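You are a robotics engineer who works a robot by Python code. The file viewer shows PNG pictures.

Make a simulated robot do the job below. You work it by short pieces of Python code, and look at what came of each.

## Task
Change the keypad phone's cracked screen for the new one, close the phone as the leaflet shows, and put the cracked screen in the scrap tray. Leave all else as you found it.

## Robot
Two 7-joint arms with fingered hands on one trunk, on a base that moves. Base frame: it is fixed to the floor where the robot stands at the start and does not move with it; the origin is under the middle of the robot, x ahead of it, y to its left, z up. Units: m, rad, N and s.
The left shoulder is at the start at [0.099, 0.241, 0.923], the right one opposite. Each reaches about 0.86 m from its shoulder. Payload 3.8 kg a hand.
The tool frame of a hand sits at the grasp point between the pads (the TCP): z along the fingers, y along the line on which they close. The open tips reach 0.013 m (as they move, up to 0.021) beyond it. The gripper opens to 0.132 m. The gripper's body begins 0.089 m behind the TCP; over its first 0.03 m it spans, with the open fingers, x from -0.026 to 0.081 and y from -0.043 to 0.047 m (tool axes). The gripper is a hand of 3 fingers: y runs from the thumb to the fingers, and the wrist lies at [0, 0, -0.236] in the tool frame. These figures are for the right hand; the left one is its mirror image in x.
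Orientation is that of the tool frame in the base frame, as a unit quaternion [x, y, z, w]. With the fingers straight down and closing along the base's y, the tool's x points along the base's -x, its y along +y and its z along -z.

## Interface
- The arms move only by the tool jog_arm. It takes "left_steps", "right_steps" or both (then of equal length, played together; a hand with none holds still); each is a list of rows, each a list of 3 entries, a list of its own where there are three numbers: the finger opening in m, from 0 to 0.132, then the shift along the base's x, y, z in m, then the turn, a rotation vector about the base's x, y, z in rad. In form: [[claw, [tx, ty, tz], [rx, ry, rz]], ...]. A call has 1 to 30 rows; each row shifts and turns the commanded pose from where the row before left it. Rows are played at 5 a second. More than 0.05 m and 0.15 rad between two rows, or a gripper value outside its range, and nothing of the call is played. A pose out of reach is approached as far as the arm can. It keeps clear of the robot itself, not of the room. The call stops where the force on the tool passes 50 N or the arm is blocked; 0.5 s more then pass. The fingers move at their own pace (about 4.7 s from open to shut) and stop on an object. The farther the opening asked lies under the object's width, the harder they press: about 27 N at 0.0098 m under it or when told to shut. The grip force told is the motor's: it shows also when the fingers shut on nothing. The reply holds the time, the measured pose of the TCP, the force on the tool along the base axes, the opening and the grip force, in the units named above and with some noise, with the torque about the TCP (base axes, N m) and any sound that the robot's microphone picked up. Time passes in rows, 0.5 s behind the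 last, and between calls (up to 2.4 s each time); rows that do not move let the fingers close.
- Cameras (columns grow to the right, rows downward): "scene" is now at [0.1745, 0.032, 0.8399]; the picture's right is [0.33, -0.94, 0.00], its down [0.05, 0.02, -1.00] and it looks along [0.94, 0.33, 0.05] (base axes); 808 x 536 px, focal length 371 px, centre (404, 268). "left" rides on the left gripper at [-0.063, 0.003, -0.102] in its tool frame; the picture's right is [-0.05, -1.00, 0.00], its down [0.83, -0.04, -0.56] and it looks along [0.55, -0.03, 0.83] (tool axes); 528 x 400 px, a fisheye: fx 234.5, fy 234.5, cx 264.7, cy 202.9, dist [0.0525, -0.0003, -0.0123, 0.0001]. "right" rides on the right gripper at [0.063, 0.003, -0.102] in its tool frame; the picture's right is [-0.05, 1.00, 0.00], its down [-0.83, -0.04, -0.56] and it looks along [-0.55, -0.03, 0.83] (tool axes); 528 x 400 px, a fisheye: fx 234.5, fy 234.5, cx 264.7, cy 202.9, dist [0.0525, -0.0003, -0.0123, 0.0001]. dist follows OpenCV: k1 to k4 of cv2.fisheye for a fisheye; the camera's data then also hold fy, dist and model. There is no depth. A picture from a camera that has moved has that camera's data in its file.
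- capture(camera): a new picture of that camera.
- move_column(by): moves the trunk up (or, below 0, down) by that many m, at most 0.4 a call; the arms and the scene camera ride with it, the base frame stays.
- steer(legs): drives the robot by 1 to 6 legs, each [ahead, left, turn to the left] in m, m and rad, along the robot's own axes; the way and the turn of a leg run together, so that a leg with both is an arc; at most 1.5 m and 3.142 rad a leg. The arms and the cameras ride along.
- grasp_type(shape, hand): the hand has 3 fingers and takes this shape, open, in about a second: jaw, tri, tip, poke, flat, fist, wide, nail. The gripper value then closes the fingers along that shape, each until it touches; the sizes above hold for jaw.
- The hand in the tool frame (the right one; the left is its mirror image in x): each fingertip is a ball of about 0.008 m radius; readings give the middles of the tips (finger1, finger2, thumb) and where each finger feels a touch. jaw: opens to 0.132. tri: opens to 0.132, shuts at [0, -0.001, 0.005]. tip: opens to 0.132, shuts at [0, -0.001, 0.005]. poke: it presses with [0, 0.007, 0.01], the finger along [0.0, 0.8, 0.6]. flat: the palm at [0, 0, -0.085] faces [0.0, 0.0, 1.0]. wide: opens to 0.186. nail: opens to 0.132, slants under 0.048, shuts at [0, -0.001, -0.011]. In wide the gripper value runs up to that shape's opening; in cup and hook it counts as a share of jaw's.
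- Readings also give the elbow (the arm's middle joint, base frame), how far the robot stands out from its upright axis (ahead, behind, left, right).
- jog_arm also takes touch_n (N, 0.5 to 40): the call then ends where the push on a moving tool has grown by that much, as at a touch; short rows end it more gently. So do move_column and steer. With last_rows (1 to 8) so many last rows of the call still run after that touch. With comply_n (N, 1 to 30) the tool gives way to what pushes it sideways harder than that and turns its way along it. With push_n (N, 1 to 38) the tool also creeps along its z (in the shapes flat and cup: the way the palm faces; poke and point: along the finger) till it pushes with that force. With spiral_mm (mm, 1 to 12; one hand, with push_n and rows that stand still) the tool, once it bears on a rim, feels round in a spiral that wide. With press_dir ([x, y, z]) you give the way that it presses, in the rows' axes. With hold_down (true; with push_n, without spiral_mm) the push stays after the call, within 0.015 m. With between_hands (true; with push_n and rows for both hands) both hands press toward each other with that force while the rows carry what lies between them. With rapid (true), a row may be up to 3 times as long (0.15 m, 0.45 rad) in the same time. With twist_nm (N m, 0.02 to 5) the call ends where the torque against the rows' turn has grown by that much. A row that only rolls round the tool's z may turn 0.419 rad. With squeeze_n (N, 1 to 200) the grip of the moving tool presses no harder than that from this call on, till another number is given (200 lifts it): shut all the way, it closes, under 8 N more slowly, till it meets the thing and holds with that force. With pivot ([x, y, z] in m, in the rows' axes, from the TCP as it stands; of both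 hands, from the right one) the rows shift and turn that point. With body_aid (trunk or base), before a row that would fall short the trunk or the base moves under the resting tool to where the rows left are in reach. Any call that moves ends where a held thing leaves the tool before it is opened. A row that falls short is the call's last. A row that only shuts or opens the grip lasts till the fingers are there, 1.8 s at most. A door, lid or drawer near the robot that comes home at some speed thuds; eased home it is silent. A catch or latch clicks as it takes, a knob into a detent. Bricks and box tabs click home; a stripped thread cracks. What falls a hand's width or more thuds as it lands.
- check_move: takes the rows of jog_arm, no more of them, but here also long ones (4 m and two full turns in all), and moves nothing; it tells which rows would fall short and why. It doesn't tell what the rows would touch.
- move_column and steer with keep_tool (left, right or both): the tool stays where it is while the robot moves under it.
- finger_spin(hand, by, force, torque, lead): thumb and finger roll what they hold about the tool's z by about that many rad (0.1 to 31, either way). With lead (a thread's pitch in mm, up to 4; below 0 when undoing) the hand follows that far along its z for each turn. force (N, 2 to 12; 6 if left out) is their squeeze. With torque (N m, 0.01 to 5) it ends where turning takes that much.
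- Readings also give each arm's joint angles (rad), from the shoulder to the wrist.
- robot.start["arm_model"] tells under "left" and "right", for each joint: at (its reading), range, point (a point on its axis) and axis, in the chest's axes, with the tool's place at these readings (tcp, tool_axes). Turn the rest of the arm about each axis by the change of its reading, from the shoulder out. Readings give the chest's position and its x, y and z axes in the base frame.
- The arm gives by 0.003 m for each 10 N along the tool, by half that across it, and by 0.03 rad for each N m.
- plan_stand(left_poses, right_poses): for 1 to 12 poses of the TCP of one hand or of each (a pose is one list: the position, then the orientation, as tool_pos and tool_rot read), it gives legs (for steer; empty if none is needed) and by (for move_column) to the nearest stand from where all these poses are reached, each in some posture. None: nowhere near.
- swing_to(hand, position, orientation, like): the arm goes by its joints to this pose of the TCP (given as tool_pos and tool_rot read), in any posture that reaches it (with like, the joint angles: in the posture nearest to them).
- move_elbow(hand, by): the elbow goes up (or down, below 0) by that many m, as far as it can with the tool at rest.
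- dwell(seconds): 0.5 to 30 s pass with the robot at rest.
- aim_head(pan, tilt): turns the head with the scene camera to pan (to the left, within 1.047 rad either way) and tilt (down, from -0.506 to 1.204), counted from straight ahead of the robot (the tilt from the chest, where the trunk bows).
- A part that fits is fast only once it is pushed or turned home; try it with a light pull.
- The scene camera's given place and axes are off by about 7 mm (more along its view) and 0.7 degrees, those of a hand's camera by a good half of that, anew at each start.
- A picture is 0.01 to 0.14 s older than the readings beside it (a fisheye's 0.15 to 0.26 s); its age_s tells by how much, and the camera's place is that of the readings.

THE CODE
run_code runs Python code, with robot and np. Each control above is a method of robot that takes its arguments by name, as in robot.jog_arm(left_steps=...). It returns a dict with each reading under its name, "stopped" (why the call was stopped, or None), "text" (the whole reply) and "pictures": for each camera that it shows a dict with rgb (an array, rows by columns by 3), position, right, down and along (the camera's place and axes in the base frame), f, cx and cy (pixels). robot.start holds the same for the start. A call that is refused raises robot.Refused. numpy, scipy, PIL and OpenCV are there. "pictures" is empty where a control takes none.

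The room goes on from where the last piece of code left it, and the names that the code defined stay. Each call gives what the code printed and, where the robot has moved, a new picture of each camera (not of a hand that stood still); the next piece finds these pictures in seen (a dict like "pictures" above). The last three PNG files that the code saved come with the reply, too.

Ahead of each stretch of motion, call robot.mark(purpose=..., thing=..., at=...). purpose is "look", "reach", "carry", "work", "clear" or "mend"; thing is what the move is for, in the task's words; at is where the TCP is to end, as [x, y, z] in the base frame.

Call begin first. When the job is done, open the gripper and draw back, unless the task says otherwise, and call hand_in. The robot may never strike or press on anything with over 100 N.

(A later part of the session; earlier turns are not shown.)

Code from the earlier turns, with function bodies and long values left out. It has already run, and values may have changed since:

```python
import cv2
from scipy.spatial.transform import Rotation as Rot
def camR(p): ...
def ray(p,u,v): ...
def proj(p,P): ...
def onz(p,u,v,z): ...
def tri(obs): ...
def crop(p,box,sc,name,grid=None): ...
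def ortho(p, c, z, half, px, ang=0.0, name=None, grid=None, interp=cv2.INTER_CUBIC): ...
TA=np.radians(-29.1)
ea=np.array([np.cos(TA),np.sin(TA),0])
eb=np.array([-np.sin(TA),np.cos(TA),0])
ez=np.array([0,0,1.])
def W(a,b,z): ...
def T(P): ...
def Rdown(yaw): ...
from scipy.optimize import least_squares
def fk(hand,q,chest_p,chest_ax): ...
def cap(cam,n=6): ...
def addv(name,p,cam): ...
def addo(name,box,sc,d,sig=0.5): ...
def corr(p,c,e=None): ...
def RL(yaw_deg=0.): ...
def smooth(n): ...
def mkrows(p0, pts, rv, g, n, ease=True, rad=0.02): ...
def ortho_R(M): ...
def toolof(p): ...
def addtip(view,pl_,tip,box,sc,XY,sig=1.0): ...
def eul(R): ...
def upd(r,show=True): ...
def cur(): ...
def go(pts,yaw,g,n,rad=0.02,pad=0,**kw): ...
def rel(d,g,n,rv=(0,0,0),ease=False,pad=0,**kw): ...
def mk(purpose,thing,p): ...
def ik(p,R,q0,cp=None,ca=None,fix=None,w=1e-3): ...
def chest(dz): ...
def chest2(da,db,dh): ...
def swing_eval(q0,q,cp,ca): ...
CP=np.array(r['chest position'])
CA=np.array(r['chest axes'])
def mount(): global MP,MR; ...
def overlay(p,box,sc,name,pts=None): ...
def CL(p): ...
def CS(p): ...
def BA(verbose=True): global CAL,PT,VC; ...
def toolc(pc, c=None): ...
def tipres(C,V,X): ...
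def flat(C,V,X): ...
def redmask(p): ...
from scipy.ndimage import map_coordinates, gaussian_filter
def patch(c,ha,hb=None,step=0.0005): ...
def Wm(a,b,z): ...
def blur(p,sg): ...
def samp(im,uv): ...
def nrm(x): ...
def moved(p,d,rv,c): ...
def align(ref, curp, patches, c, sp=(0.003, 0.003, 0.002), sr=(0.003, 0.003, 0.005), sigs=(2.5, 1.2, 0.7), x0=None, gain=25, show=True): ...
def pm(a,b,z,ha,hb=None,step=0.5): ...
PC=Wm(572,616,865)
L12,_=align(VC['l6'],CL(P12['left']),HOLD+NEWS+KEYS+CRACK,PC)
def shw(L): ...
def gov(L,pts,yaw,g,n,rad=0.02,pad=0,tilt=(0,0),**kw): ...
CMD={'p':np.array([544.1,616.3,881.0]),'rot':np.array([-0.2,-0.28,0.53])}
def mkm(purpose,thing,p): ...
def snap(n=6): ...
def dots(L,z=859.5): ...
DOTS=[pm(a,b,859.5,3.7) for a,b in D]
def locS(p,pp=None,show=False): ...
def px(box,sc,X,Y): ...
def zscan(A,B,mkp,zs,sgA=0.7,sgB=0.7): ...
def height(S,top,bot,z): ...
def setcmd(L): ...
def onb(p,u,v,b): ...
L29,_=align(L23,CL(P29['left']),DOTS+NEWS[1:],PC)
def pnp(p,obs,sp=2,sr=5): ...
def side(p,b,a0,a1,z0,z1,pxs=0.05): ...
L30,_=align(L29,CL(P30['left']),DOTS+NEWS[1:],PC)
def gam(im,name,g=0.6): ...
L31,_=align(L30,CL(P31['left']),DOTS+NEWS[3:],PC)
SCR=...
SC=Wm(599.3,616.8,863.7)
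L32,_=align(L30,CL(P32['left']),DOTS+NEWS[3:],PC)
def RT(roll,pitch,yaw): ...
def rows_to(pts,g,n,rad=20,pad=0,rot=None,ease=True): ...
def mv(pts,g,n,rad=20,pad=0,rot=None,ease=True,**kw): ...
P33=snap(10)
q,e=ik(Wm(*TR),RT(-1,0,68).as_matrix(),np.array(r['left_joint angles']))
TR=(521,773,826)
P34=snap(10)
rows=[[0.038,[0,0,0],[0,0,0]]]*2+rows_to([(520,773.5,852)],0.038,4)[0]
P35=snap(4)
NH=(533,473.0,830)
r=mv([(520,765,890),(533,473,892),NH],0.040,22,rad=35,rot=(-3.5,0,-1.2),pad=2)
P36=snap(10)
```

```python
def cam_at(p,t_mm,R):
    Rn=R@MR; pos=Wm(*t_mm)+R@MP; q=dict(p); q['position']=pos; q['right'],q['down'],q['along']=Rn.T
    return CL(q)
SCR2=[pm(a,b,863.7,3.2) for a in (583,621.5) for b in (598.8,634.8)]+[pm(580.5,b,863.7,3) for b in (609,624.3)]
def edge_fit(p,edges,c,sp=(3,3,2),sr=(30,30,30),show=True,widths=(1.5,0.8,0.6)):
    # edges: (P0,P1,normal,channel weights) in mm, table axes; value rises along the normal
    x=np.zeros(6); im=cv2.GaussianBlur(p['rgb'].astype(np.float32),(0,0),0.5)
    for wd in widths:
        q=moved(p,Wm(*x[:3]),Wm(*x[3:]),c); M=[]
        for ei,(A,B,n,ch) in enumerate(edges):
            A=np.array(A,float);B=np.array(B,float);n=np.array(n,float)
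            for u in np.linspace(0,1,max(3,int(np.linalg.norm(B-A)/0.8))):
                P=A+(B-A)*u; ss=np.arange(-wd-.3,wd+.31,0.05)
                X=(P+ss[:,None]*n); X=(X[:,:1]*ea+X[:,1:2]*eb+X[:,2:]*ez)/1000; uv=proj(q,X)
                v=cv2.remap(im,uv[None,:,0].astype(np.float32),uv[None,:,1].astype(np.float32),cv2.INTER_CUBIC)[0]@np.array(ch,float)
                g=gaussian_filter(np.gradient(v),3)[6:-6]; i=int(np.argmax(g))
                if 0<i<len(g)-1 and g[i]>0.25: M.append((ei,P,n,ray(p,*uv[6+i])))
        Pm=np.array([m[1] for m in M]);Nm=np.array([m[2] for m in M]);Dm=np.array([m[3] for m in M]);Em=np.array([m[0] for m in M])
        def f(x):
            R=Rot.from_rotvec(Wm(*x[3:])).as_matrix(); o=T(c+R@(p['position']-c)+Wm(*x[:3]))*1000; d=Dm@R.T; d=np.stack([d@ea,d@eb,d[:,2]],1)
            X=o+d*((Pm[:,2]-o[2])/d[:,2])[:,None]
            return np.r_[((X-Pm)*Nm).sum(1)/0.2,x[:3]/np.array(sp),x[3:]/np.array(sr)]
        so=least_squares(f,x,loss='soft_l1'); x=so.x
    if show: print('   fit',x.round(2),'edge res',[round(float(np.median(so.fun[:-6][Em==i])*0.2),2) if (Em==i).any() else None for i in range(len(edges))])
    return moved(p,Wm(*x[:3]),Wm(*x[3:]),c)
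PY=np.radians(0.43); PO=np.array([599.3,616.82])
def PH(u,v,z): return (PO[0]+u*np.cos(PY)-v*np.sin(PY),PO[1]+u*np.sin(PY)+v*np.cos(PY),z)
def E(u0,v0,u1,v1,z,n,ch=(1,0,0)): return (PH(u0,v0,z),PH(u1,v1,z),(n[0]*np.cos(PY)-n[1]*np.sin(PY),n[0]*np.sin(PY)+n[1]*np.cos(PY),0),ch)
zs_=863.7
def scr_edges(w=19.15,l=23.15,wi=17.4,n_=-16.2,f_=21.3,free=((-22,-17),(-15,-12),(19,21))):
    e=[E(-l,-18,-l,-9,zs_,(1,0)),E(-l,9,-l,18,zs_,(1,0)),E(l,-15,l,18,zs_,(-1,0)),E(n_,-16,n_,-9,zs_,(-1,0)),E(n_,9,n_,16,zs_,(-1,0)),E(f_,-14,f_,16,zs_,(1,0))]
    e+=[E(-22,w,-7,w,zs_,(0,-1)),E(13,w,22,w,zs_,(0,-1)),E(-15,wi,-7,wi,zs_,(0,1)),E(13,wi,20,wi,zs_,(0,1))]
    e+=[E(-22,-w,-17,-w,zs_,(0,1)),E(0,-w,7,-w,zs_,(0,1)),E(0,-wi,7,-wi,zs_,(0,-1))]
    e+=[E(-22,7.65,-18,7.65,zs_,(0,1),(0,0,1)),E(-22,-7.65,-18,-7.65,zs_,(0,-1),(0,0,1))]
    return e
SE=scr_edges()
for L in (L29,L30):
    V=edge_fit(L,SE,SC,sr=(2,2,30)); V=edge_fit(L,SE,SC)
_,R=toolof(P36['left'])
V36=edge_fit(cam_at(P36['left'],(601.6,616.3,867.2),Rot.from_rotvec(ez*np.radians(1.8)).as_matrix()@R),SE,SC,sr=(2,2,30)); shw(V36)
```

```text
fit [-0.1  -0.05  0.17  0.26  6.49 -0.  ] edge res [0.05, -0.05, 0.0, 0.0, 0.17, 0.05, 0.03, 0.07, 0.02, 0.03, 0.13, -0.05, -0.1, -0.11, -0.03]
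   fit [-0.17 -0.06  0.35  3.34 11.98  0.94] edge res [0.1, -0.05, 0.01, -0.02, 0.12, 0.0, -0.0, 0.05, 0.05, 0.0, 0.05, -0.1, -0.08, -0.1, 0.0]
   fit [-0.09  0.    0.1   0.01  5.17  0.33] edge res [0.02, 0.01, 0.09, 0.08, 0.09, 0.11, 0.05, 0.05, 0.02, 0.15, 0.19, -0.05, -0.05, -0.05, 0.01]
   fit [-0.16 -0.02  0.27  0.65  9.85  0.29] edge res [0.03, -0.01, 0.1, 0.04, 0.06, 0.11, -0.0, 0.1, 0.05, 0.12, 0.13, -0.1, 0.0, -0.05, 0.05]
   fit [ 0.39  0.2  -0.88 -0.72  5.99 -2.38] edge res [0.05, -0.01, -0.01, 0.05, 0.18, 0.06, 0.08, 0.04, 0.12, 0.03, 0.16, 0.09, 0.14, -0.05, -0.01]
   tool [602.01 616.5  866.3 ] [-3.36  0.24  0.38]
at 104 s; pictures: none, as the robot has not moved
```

```python
def edge_cal(edges,views):
    out=[]
    for (A,B,n,ch) in edges:
        A=np.array(A,float);B=np.array(B,float);n=np.array(n,float); o=[]
        for p in views:
            im=cv2.GaussianBlur(p['rgb'].astype(np.float32),(0,0),0.5)
            for u in np.linspace(0,1,max(3,int(np.linalg.norm(B-A)/0.8))):
                P=A+(B-A)*u; ss=np.arange(-1.1,1.11,0.05); X=(P+ss[:,None]*n); X=(X[:,:1]*ea+X[:,1:2]*eb+X[:,2:]*ez)/1000; uv=proj(p,X)
                v=cv2.remap(im,uv[None,:,0].astype(np.float32),uv[None,:,1].astype(np.float32),cv2.INTER_CUBIC)[0]@np.array(ch,float)
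                g=gaussian_filter(np.gradient(v),3)[6:-6]; i=int(np.argmax(g))
                if 0<i<len(g)-1 and g[i]>0.25: o.append(ss[6+i])
        d=np.mean(o) if o else 0; out.append((A+d*n,B+d*n,n,ch)); print(round(d,2),len(o),end='; ')
    print(); return out
SE=edge_cal(scr_edges(),[L29,L30])
V36=edge_fit(cam_at(P36['left'],(602,616.5,866.3),Rot.from_rotvec(ez*np.radians(1.7)).as_matrix()@R),SE,SC,sr=(2,2,30)); shw(V36)
vt=T(toolc(V36)[0])*1000
d=np.array([599.8,617.4,857.7])-vt; d=Rot.from_euler('z',-1.7,degrees=True).apply(d)
NG=CMD['p']+d; print(NG)
mkm("reach","new screen",NG)
r=mv([NG+[0,0,6],NG],0.040,5,rad=3,rot=(-1.8,0,-1.2),pad=3)
P37=snap(10)
V37=edge_fit(cam_at(P37['left'],(599.8,617.4,857.7),Rot.from_rotvec(ez*np.radians(1.7)).as_matrix()@toolof(P37['left'])[1]),SE,SC,sr=(2,2,30)); shw(V37)
crop(P37['scene'],(230,280,370,390),10,'c.png',10)
```

```text
0.06 22; -0.01 22; -0.07 82; 0.03 16; 0.12 16; 0.16 74; 0.05 36; 0.04 22; 0.01 20; 0.05 16; 0.23 12; 0.01 16; -0.07 16; -0.05 10; -0.06 10; 
   fit [ 0.09  0.02 -0.1  -0.94  0.32 -0.77] edge res [0.0, -0.0, -0.0, -0.0, 0.05, 0.0, 0.07, -0.01, 0.1, -0.02, -0.01, 0.12, 0.15, 0.05, 0.0]
   tool [602.09 616.52 866.2 ] [-3.38 -0.09  0.36]
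[530.7397 473.9467 821.5044]
time_s: 105.3 | left_mean force: [0.01, 0.36, -0.54] | left_finger_gap: 0.0384 | left_gripper_force: 0.1 | left_fingertips: [[-0.0129, 0.0283, -0.0109], [0.0124, 0.0282, -0.011], [0.0, -0.0285, -0.0122]] | left_joint angles: [1.492, 1.422, -1.576, 2.159, -1.702, 1.114, 2.637]
  stopped: None tool(cam) [531.9 473.2 822.2] read [531.3 472.6 822.9] rot [-1.99  0.32 -1.22] F [ 0.2  0.3 -0.5] Tq [-0.01 -0.   -0.01] elbow [0.384 0.704 1.189]
   fit [-0.57 -0.04  0.52 -0.03  0.73 -0.85] edge res [-0.09, 0.0, 0.06, 0.04, 0.05, 0.04, 0.06, -0.05, 0.07, -0.05, 0.0, 0.16, 0.02, 0.05, 0.05]
   tool [599.23 617.36 858.22] [-2.    0.33  0.43]
at 105 s; pictures: scene, left, c.png
```

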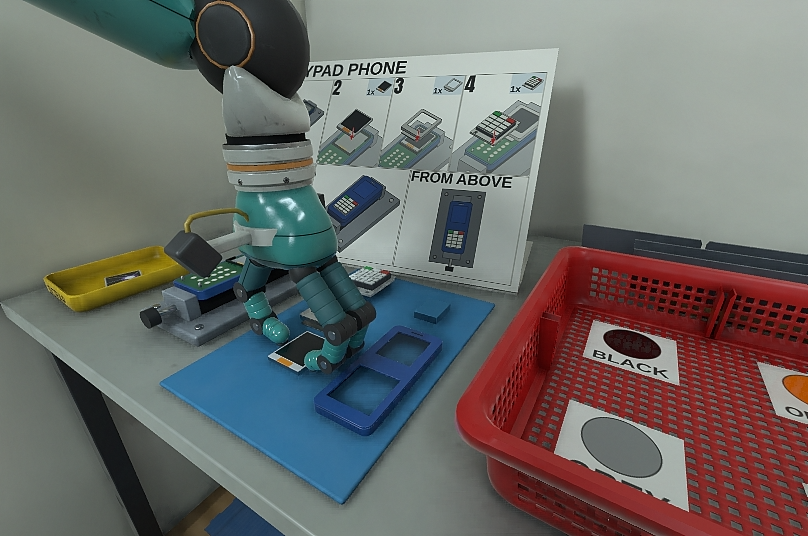

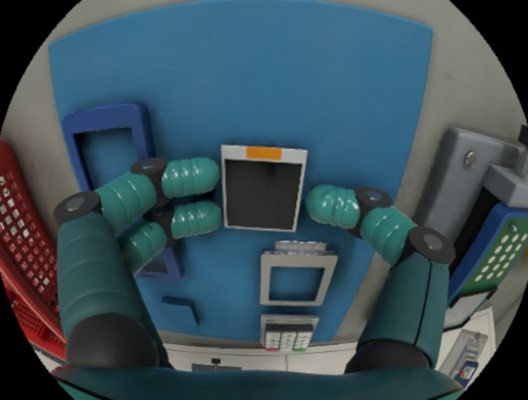

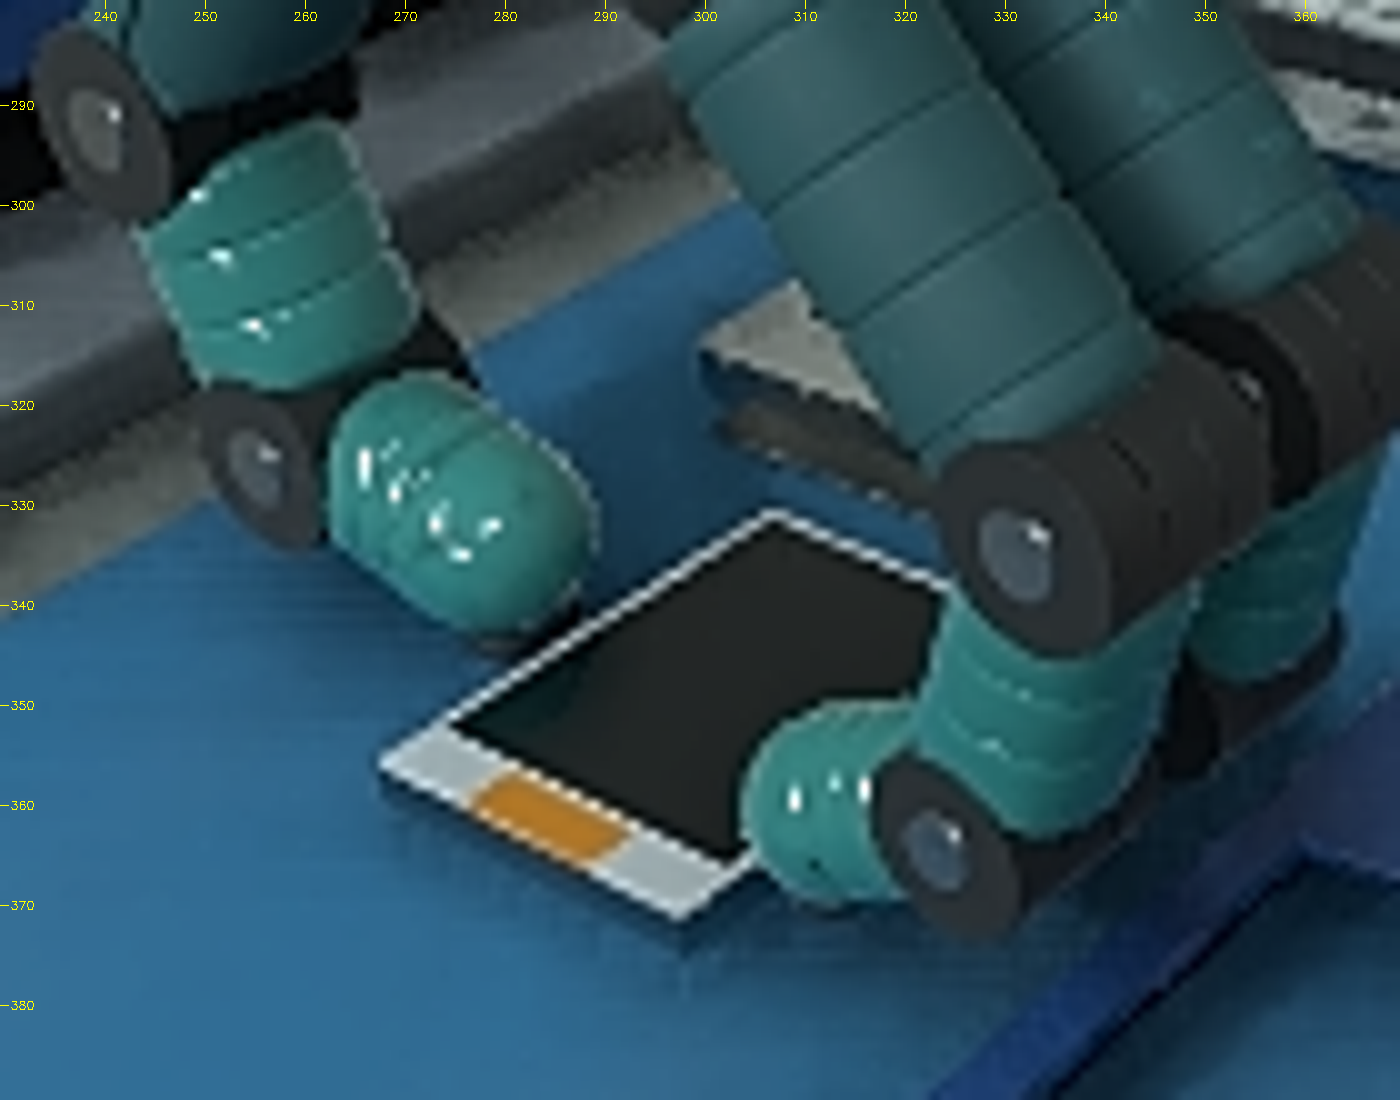

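```python
r=mv([NG+[0,0,-0.2]],0.026,1,pad=4,squeeze_n=6)
P38=snap(10)
V38=edge_fit(V37|{'rgb':P38['left']['rgb']},SE,SC); shw(V38)
if len(r.get('left_touch') or [])==3 and r['left_finger_gap']>0.029:
    mkm("carry","new screen",(599.3,617.4,858.3))
    r=mv([NG+[0,0,10]],0.026,4,pad=1)
    P39=snap(10)
    V39=edge_fit(V38|{'rgb':P39['left']['rgb']},SE,SC); shw(V39)
    crop(P39['scene'],(230,280,370,390),10,'c.png',10)
    ortho(V39,Wm(599.3,616.8,0),0.8637,0.042,0.00007,TA,'b.png',0.005)
```

```text
time_s: 106.9 | left_mean force: [-0.39, -0.81, 2.08] | left_finger_gap: 0.0312 | left_gripper_force: 5.8 | left_fingertips: [[-0.0124, 0.0229, -0.0116], [0.0122, 0.0227, -0.0112], [-0.0001, -0.0252, -0.0126]] | left_touch: [[-0.0131, 0.0191, -0.0031], [0.0105, 0.0189, -0.0038], [0.001, -0.0192, -0.0035]] | left_joint angles: [1.492, 1.421, -1.576, 2.159, -1.703, 1.114, 2.639]
  stopped: None tool(cam) [531.9 472.9 821.9] read [531.3 472.3 822.5] rot [-1.98  0.3  -1.23] F [ 1.  -1.3  2.3] Tq [0.   0.01 0.01] elbow [0.384 0.704 1.189]
   fit [ 0.12 -1.09 -0.4   2.3   0.01 -2.98] edge res [-0.05, 0.05, 0.04, 0.07, 0.02, 0.0, 0.06, -0.0, 0.11, 0.0, -0.06, 0.03, -0.0, 0.03, -0.13]
   tool [599.35 616.28 857.82] [-1.87  0.33  0.26]
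time_s: 108.0 | left_finger_gap: 0.0305 | left_gripper_force: 6.0 | left_fingertips: [[-0.0124, 0.0229, -0.0116], [0.0122, 0.0227, -0.0112], [0.0002, -0.0266, -0.0118]] | left_touch: [[-0.0127, 0.0176, -0.0031], [0.0102, 0.0177, -0.0041], [0.001, -0.02, -0.004]] | left_joint angles: [1.506, 1.436, -1.564, 2.171, -1.682, 1.129, 2.634]
  stopped: None tool(cam) [530.8 473.3 832.9] read [530.5 472.9 833. ] rot [-1.99  0.26 -1.21] F [ 0.1  0.4 -0.5] Tq [-0.02 -0.   -0.02] elbow [0.383 0.709 1.194]
   fit [-0.03 -0.44  0.35 16.57  0.2   0.39] edge res [-0.1, 0.05, 0.1, 0.08, -0.03, 0.05, -0.0, 0.01, 0.0, 0.09, -0.04, 0.04, 0.06, -0.04, -0.16]
   tool [599.32 615.94 858.16] [-0.92  0.34  0.28]
at 108 s; pictures: scene, left, c.png, b.png
```

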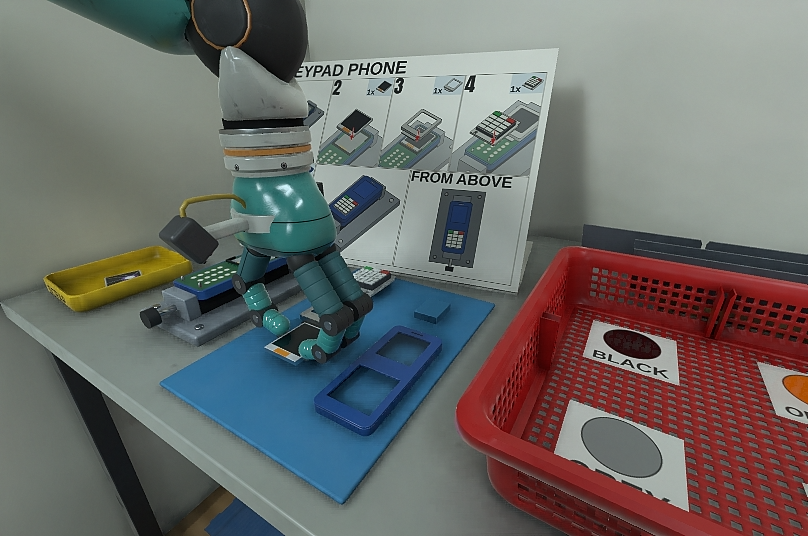

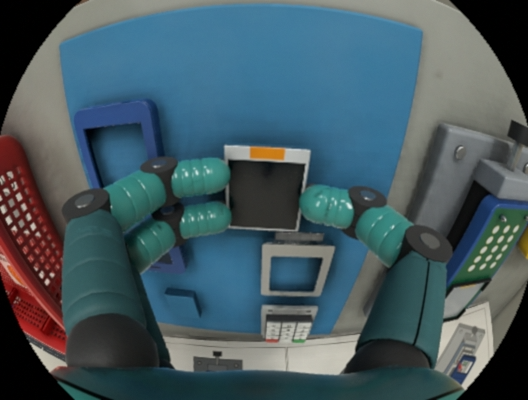

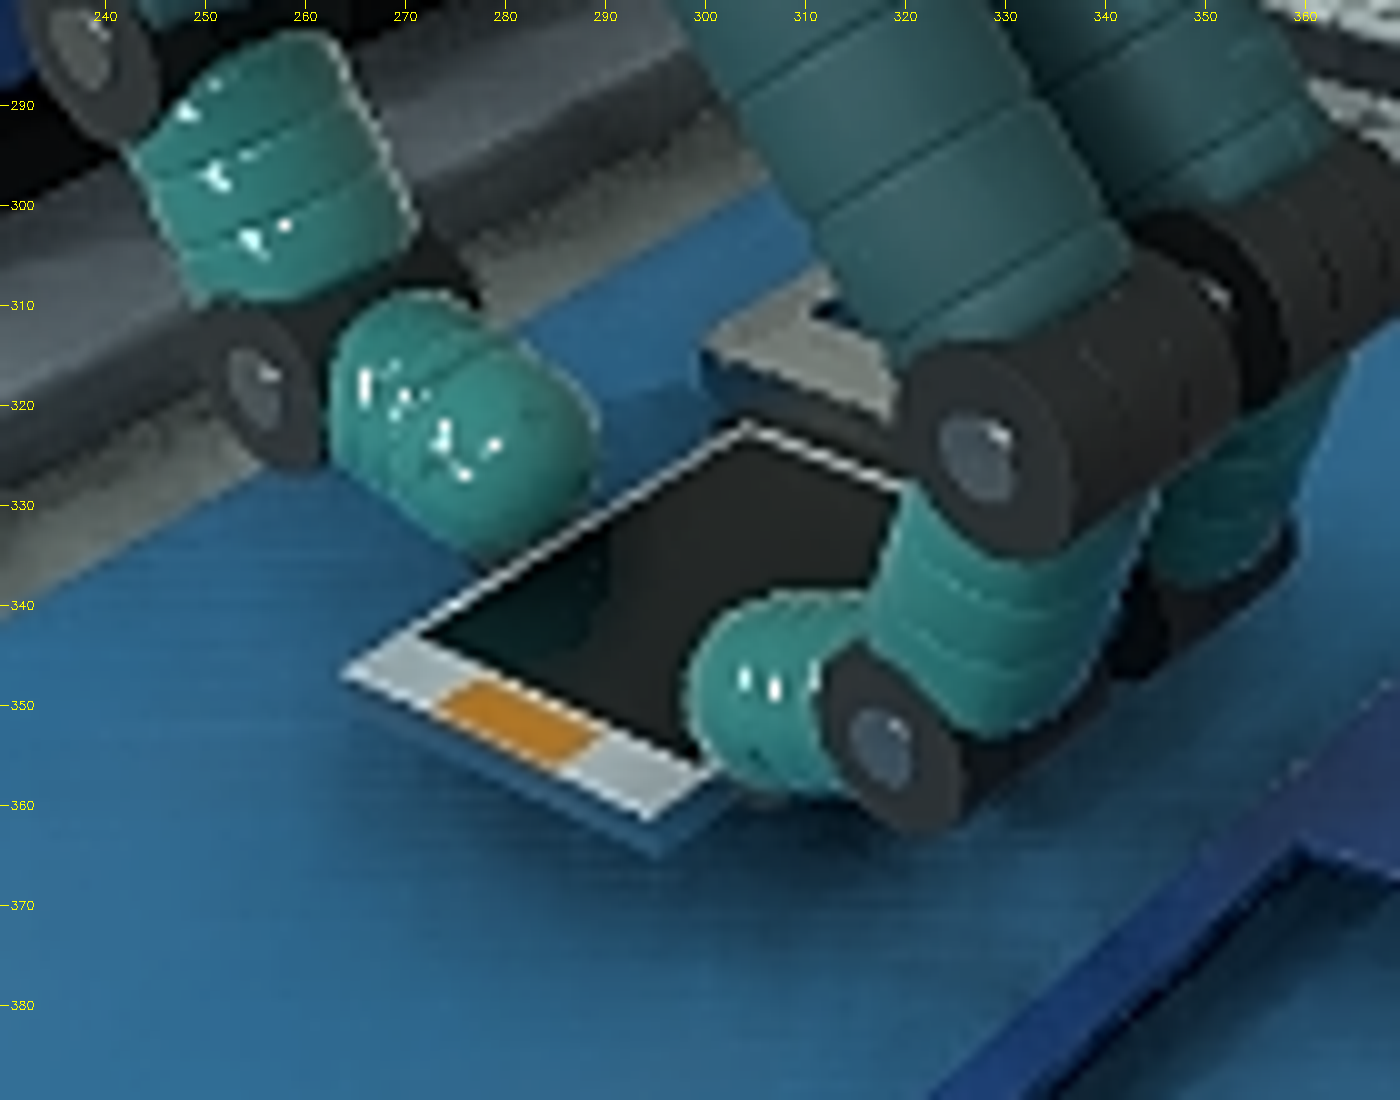

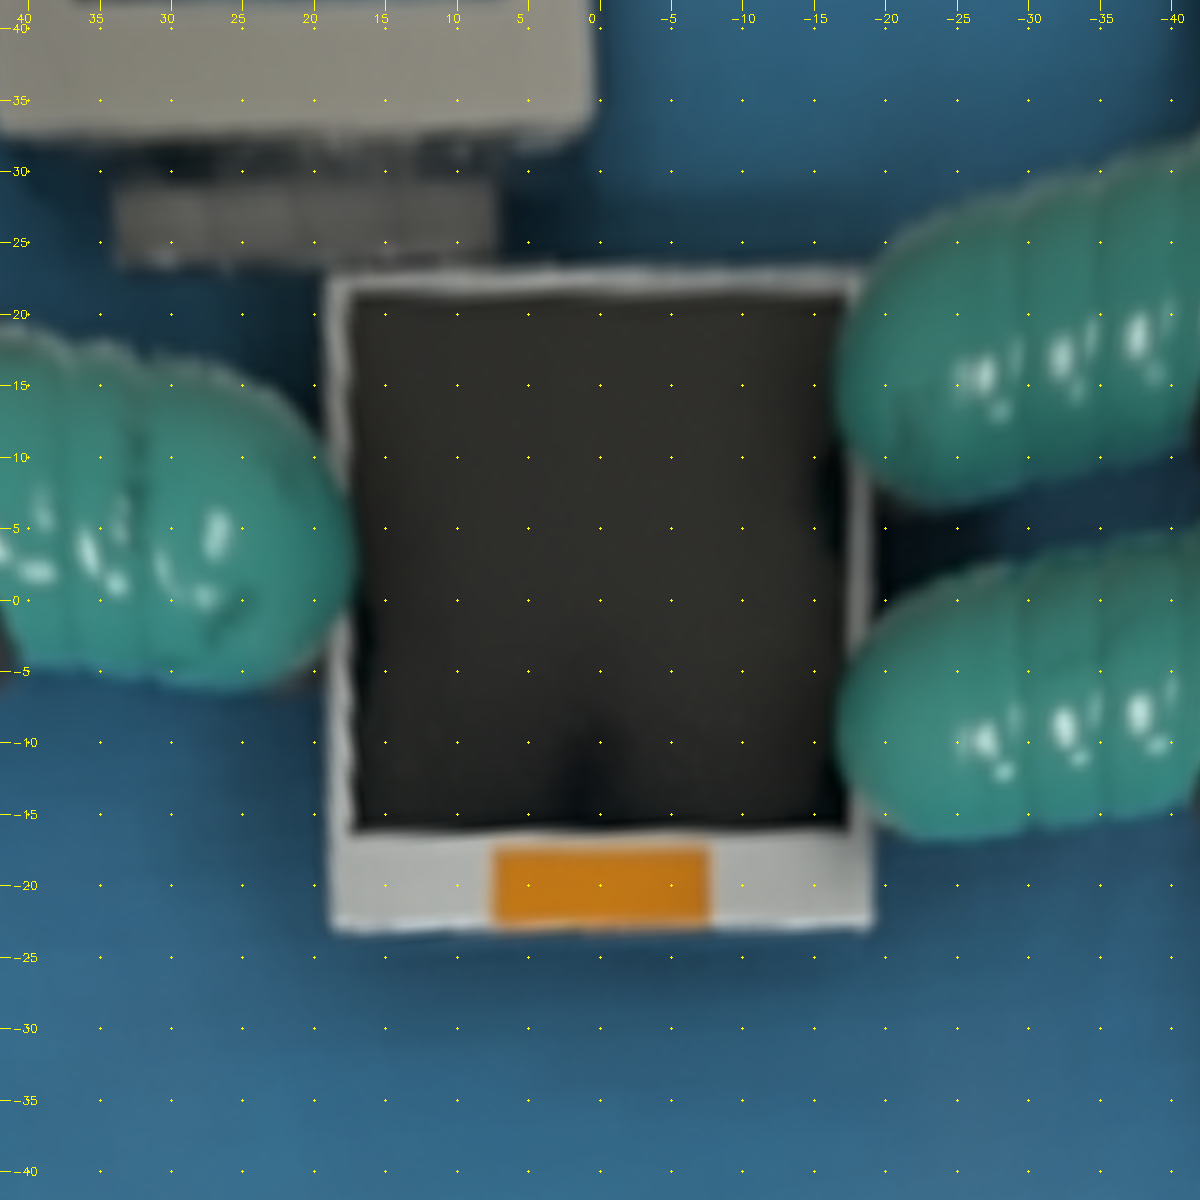

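```python
r=mv([NG+[0,0,62],(599.3,616.0,884),(599.3,616.0,862.3)],0.026,18,rad=24,rot=(-0.9,0.1,0.35),pad=3)
def phone(P,extra=[]):
    L,_=align(L29,CL(P['left']),DOTS+extra,PC,show=False); return L
BASE=[pm(a,b,859.4,4,2.5) for a in (525,545,565) for b in (592.3,640.5)]+[pm(a,546.0,823.8,8,4) for a in (500,530)]
def report(L,V):
    t,R=toolc(L); v,Rv=toolc(V); print('  tool',(T(t)*1000).round(2),eul(R).round(2),'| home',(T(v)*1000).round(2),eul(Rv).round(2),'| to go',(T(v-t)*1000).round(2),(eul(Rv)-eul(R)).round(2)); return T(v-t)*1000,eul(Rv)-eul(R)
P40=snap(12)
L40=phone(P40,BASE); shw(phone(P40))
V40=edge_fit(V39|{'rgb':P40['left']['rgb']},SE,SC)
d,dr=report(L40,V40)
crop(P40['scene'],(195,215,315,295),12,'a.png',10)
gam(ortho(L40,Wm(600,616.7,0),0.862,0.042,0.00007,TA,None,0.005),'b.png')
```

```text
time_s: 112.3 | left_mean force: [0.24, 0.3, -0.02] | left_finger_gap: 0.0305 | left_gripper_force: 5.6 | left_fingertips: [[-0.0124, 0.0229, -0.0116], [0.0122, 0.0227, -0.0112], [0.0002, -0.0266, -0.0118]] | left_touch: [[-0.0129, 0.0175, -0.0029], [0.0102, 0.0178, -0.0034], [0.0006, -0.0204, -0.0038]] | left_joint angles: [1.538, 1.574, -1.578, 1.772, -1.435, 1.157, 2.075]
  stopped: None tool(cam) [600.1 615.5 863.6] read [600.7 615.8 864.1] rot [-0.79  0.03  0.28] F [0.9 0.5 0.2] Tq [ 0.04 -0.    0.02] elbow [0.345 0.726 1.215]
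   tool [599.67 614.85 862.11] [-0.78  0.02  0.35]
   fit [ 0.09 -0.01 -0.13 -1.   -3.37  0.39] edge res [-0.05, -0.0, 0.1, 0.08, -0.02, 0.05, -0.0, 0.05, 0.0, 0.08, -0.05, 0.05, 0.05, -0.05, -0.15]
  tool [599.67 614.83 862.07] [-0.82  0.05  0.33] | home [599.43 615.93 858.03] [-0.97  0.15  0.31] | to go [-0.24  1.1  -4.04] [-0.16  0.11 -0.02]
at 112 s; pictures: scene, left, a.png, b.png
```

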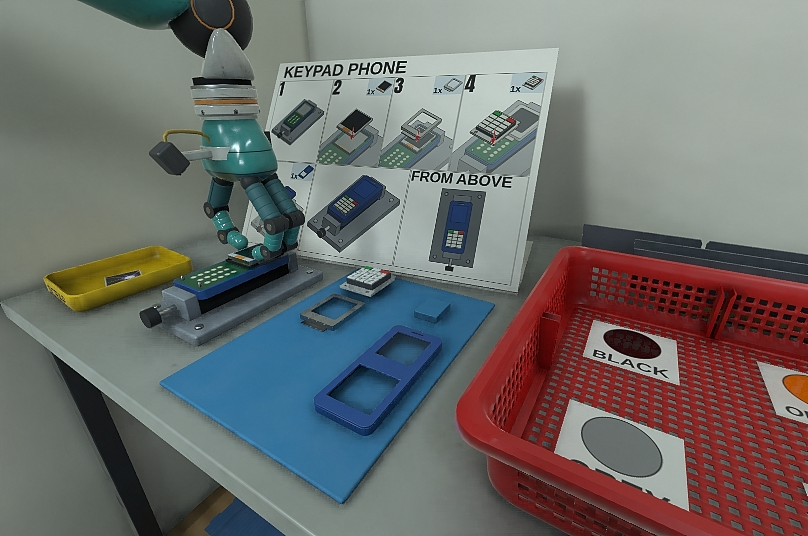

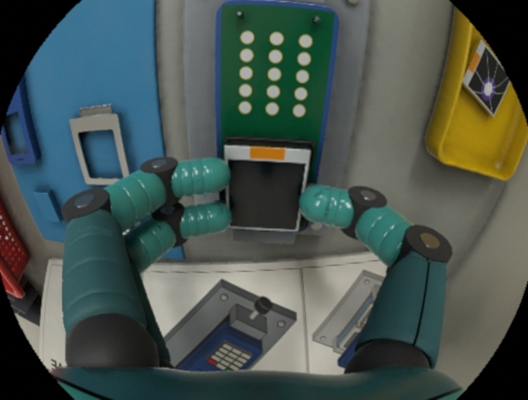

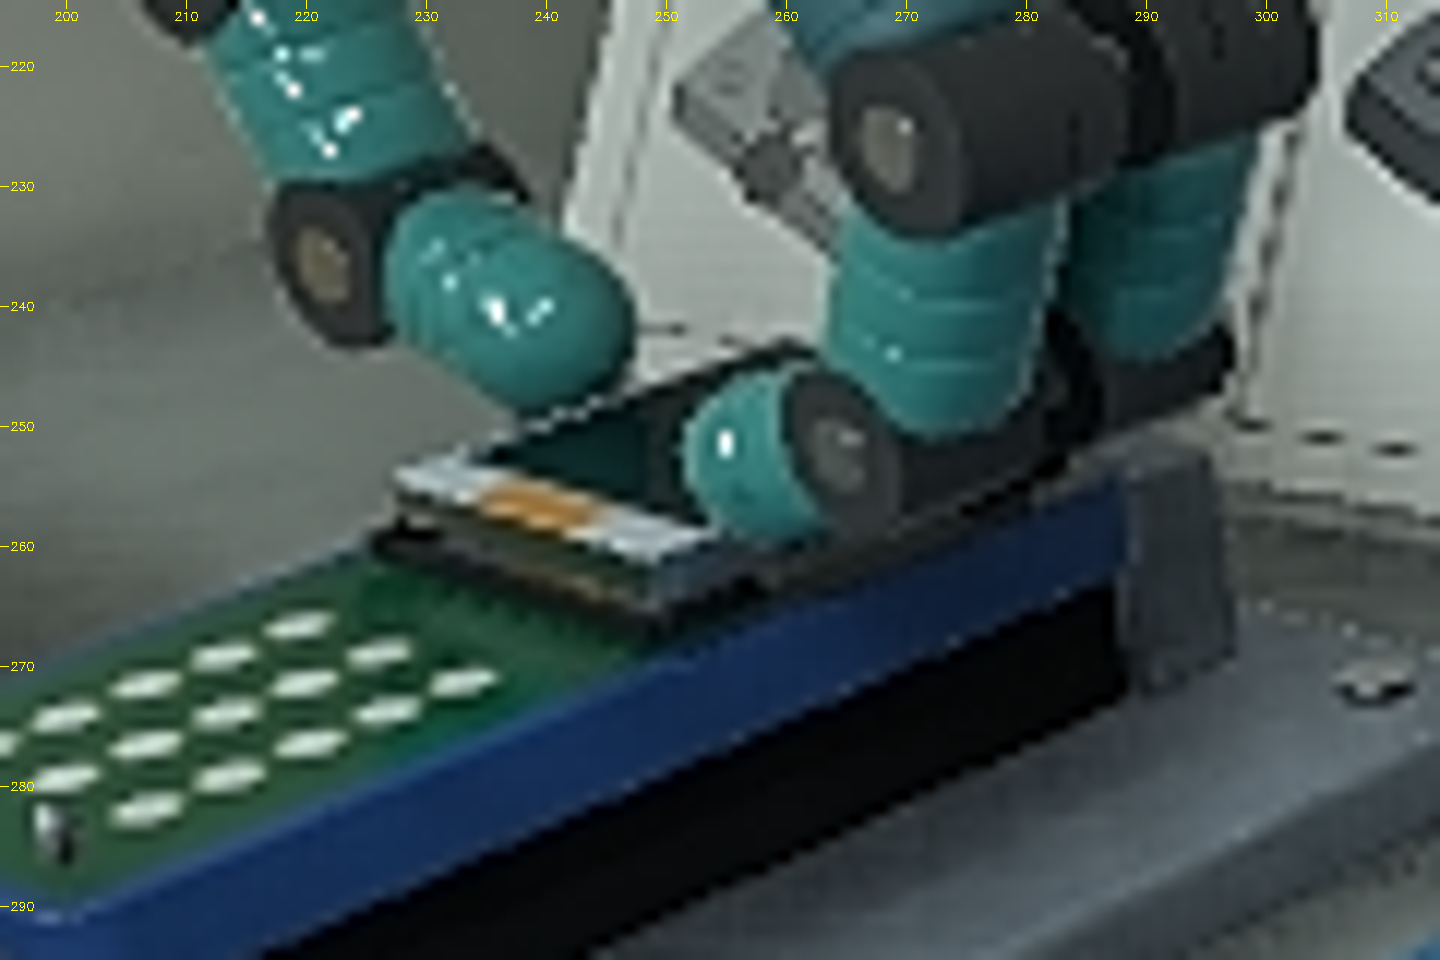

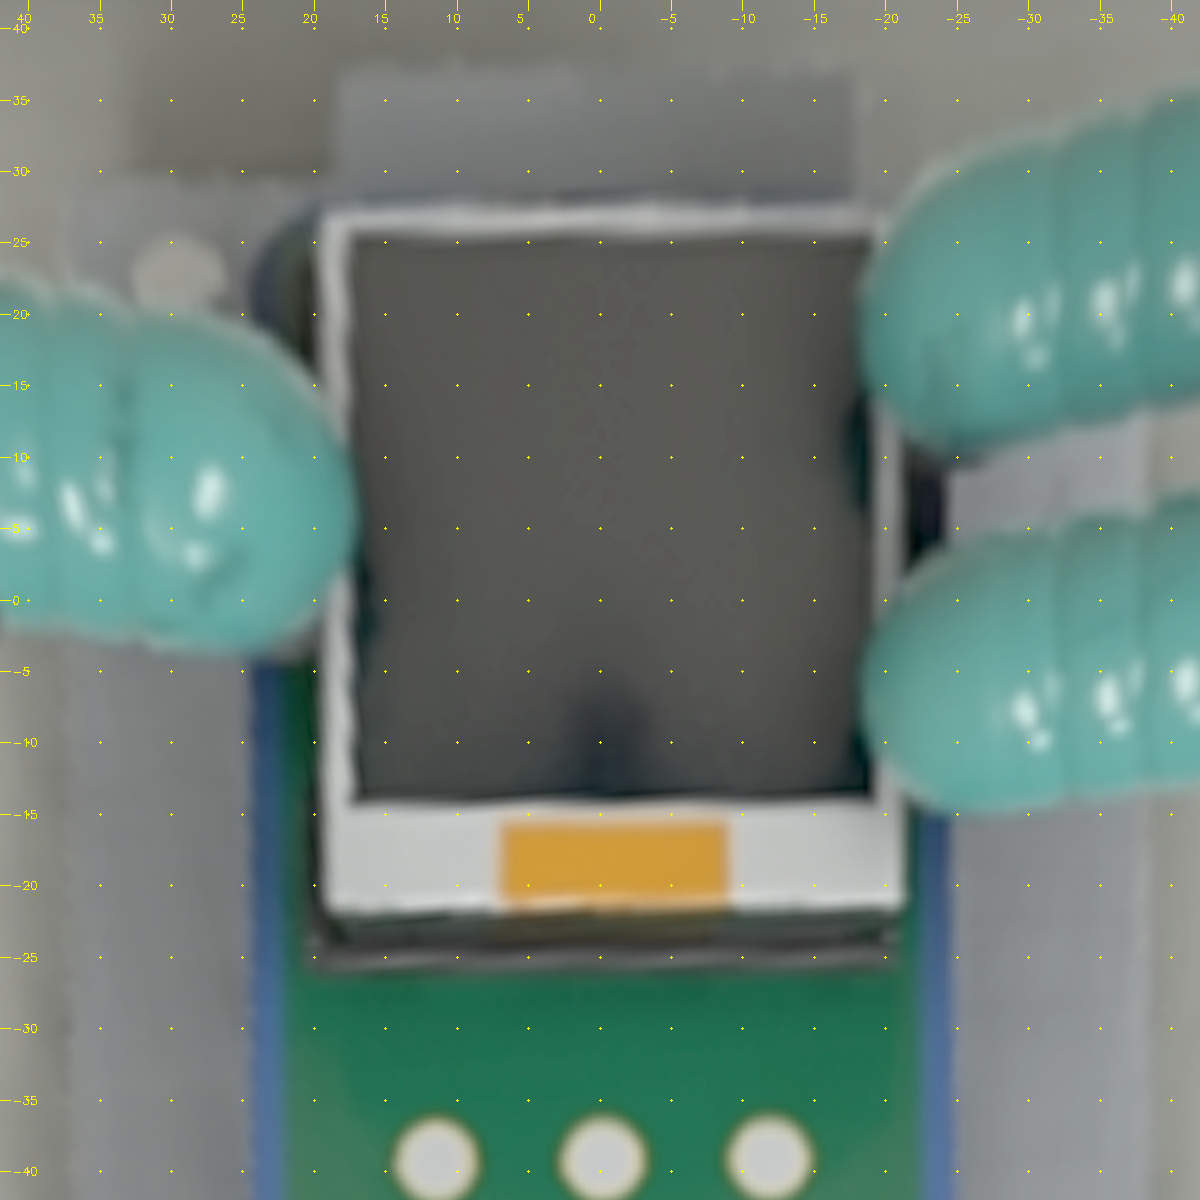

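```python
r=mv([CMD['p']+[-0.25,1.1,-1.5]],0.026,2,pad=3)
P41=snap(12)
L41=phone(P41,BASE); V41=edge_fit(V40|{'rgb':P41['left']['rgb']},SE,SC)
d,dr=report(L41,V41)
```

```text
time_s: 113.4 | left_mean force: [0.07, -0.19, 0.04] | left_finger_gap: 0.0305 | left_gripper_force: 6.5 | left_fingertips: [[-0.0124, 0.0229, -0.0116], [0.0122, 0.0227, -0.0112], [0.0002, -0.0266, -0.0118]] | left_touch: [[-0.013, 0.0178, -0.0033], [0.0111, 0.0181, -0.0037], [0.001, -0.0193, -0.0034]] | left_joint angles: [1.534, 1.578, -1.578, 1.772, -1.435, 1.155, 2.072]
  stopped: None tool(cam) [599.5 616.7 863. ] read [599.7 615.9 863.2] rot [-0.76 -0.03  0.3 ] F [ 0.1 -0.3  0.6] Tq [-0.01  0.02 -0.01] elbow [0.348 0.728 1.214]
   fit [-0.04  0.    0.04  0.87  0.75  1.02] edge res [-0.01, -0.01, 0.09, 0.03, 0.01, 0.05, 0.0, 0.05, 0.03, 0.08, -0.08, 0.05, 0.05, -0.05, -0.1]
  tool [598.91 616.09 861.32] [-0.86 -0.01  0.34] | home [599.38 615.94 858.07] [-0.92  0.19  0.36] | to go [ 0.48 -0.15 -3.26] [-0.06  0.2   0.03]
at 113 s; pictures: scene
```

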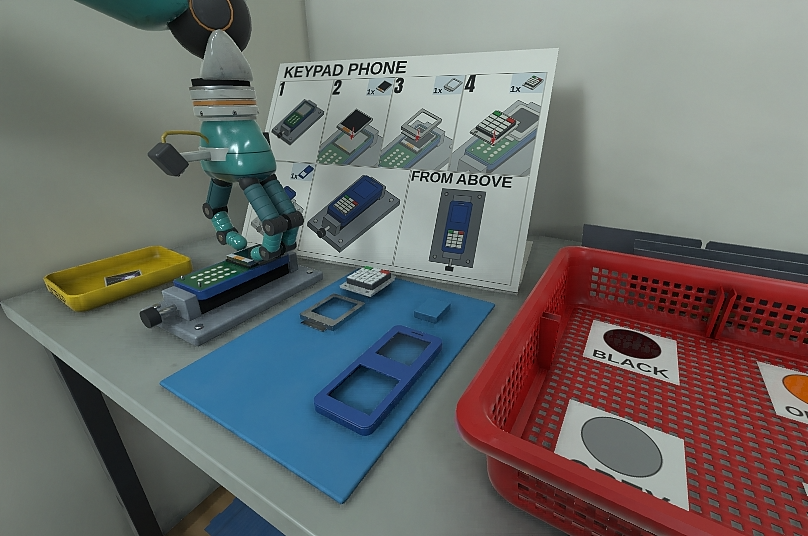

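```python
r=mv([CMD['p']+[0.4,-0.1,-1.6]],0.026,2,pad=3)
P42=snap(12)
L42=phone(P42,BASE); V42=edge_fit(V41|{'rgb':P42['left']['rgb']},SE,SC)
d,dr=report(L42,V42)
crop(P42['scene'],(195,215,315,295),12,'a.png',10)
gam(ortho(L42,Wm(600,616.7,0),0.862,0.042,0.00007,TA,None,0.005),'b.png')
```

```text
time_s: 114.5 | left_mean force: [0.17, 0.09, 2.51] | left_finger_gap: 0.0307 | left_gripper_force: 6.2 | left_fingertips: [[-0.0124, 0.0229, -0.0116], [0.0122, 0.0227, -0.0112], [0.0002, -0.0266, -0.0118]] | left_touch: [[-0.0118, 0.0183, -0.0038], [0.0119, 0.0179, -0.0027], [-0.0004, -0.0197, -0.0021]] | left_joint angles: [1.531, 1.574, -1.578, 1.768, -1.435, 1.154, 2.072]
  stopped: None tool(cam) [600.3 615.1 860.9] read [599.7 615.6 861.9] rot [-0.86  0.03  0.33] F [0.1 0.2 2.9] Tq [-0.02  0.01 -0.03] elbow [0.348 0.727 1.214]
   fit [ -0.08  -0.19   0.26  -1.62 -67.3    3.79] edge res [-0.05, -0.01, -0.01, 0.02, 0.0, -0.0, -0.0, 0.05, 0.03, -0.0, -0.13, 0.12, 0.08, 0.05, -0.0]
  tool [599.05 615.94 859.85] [-0.89  0.05  0.34] | home [599.68 615.75 858.35] [-1.03 -3.66  0.55] | to go [ 0.63 -0.2  -1.51] [-0.14 -3.72  0.21]
at 115 s; pictures: scene, a.png, b.png
```

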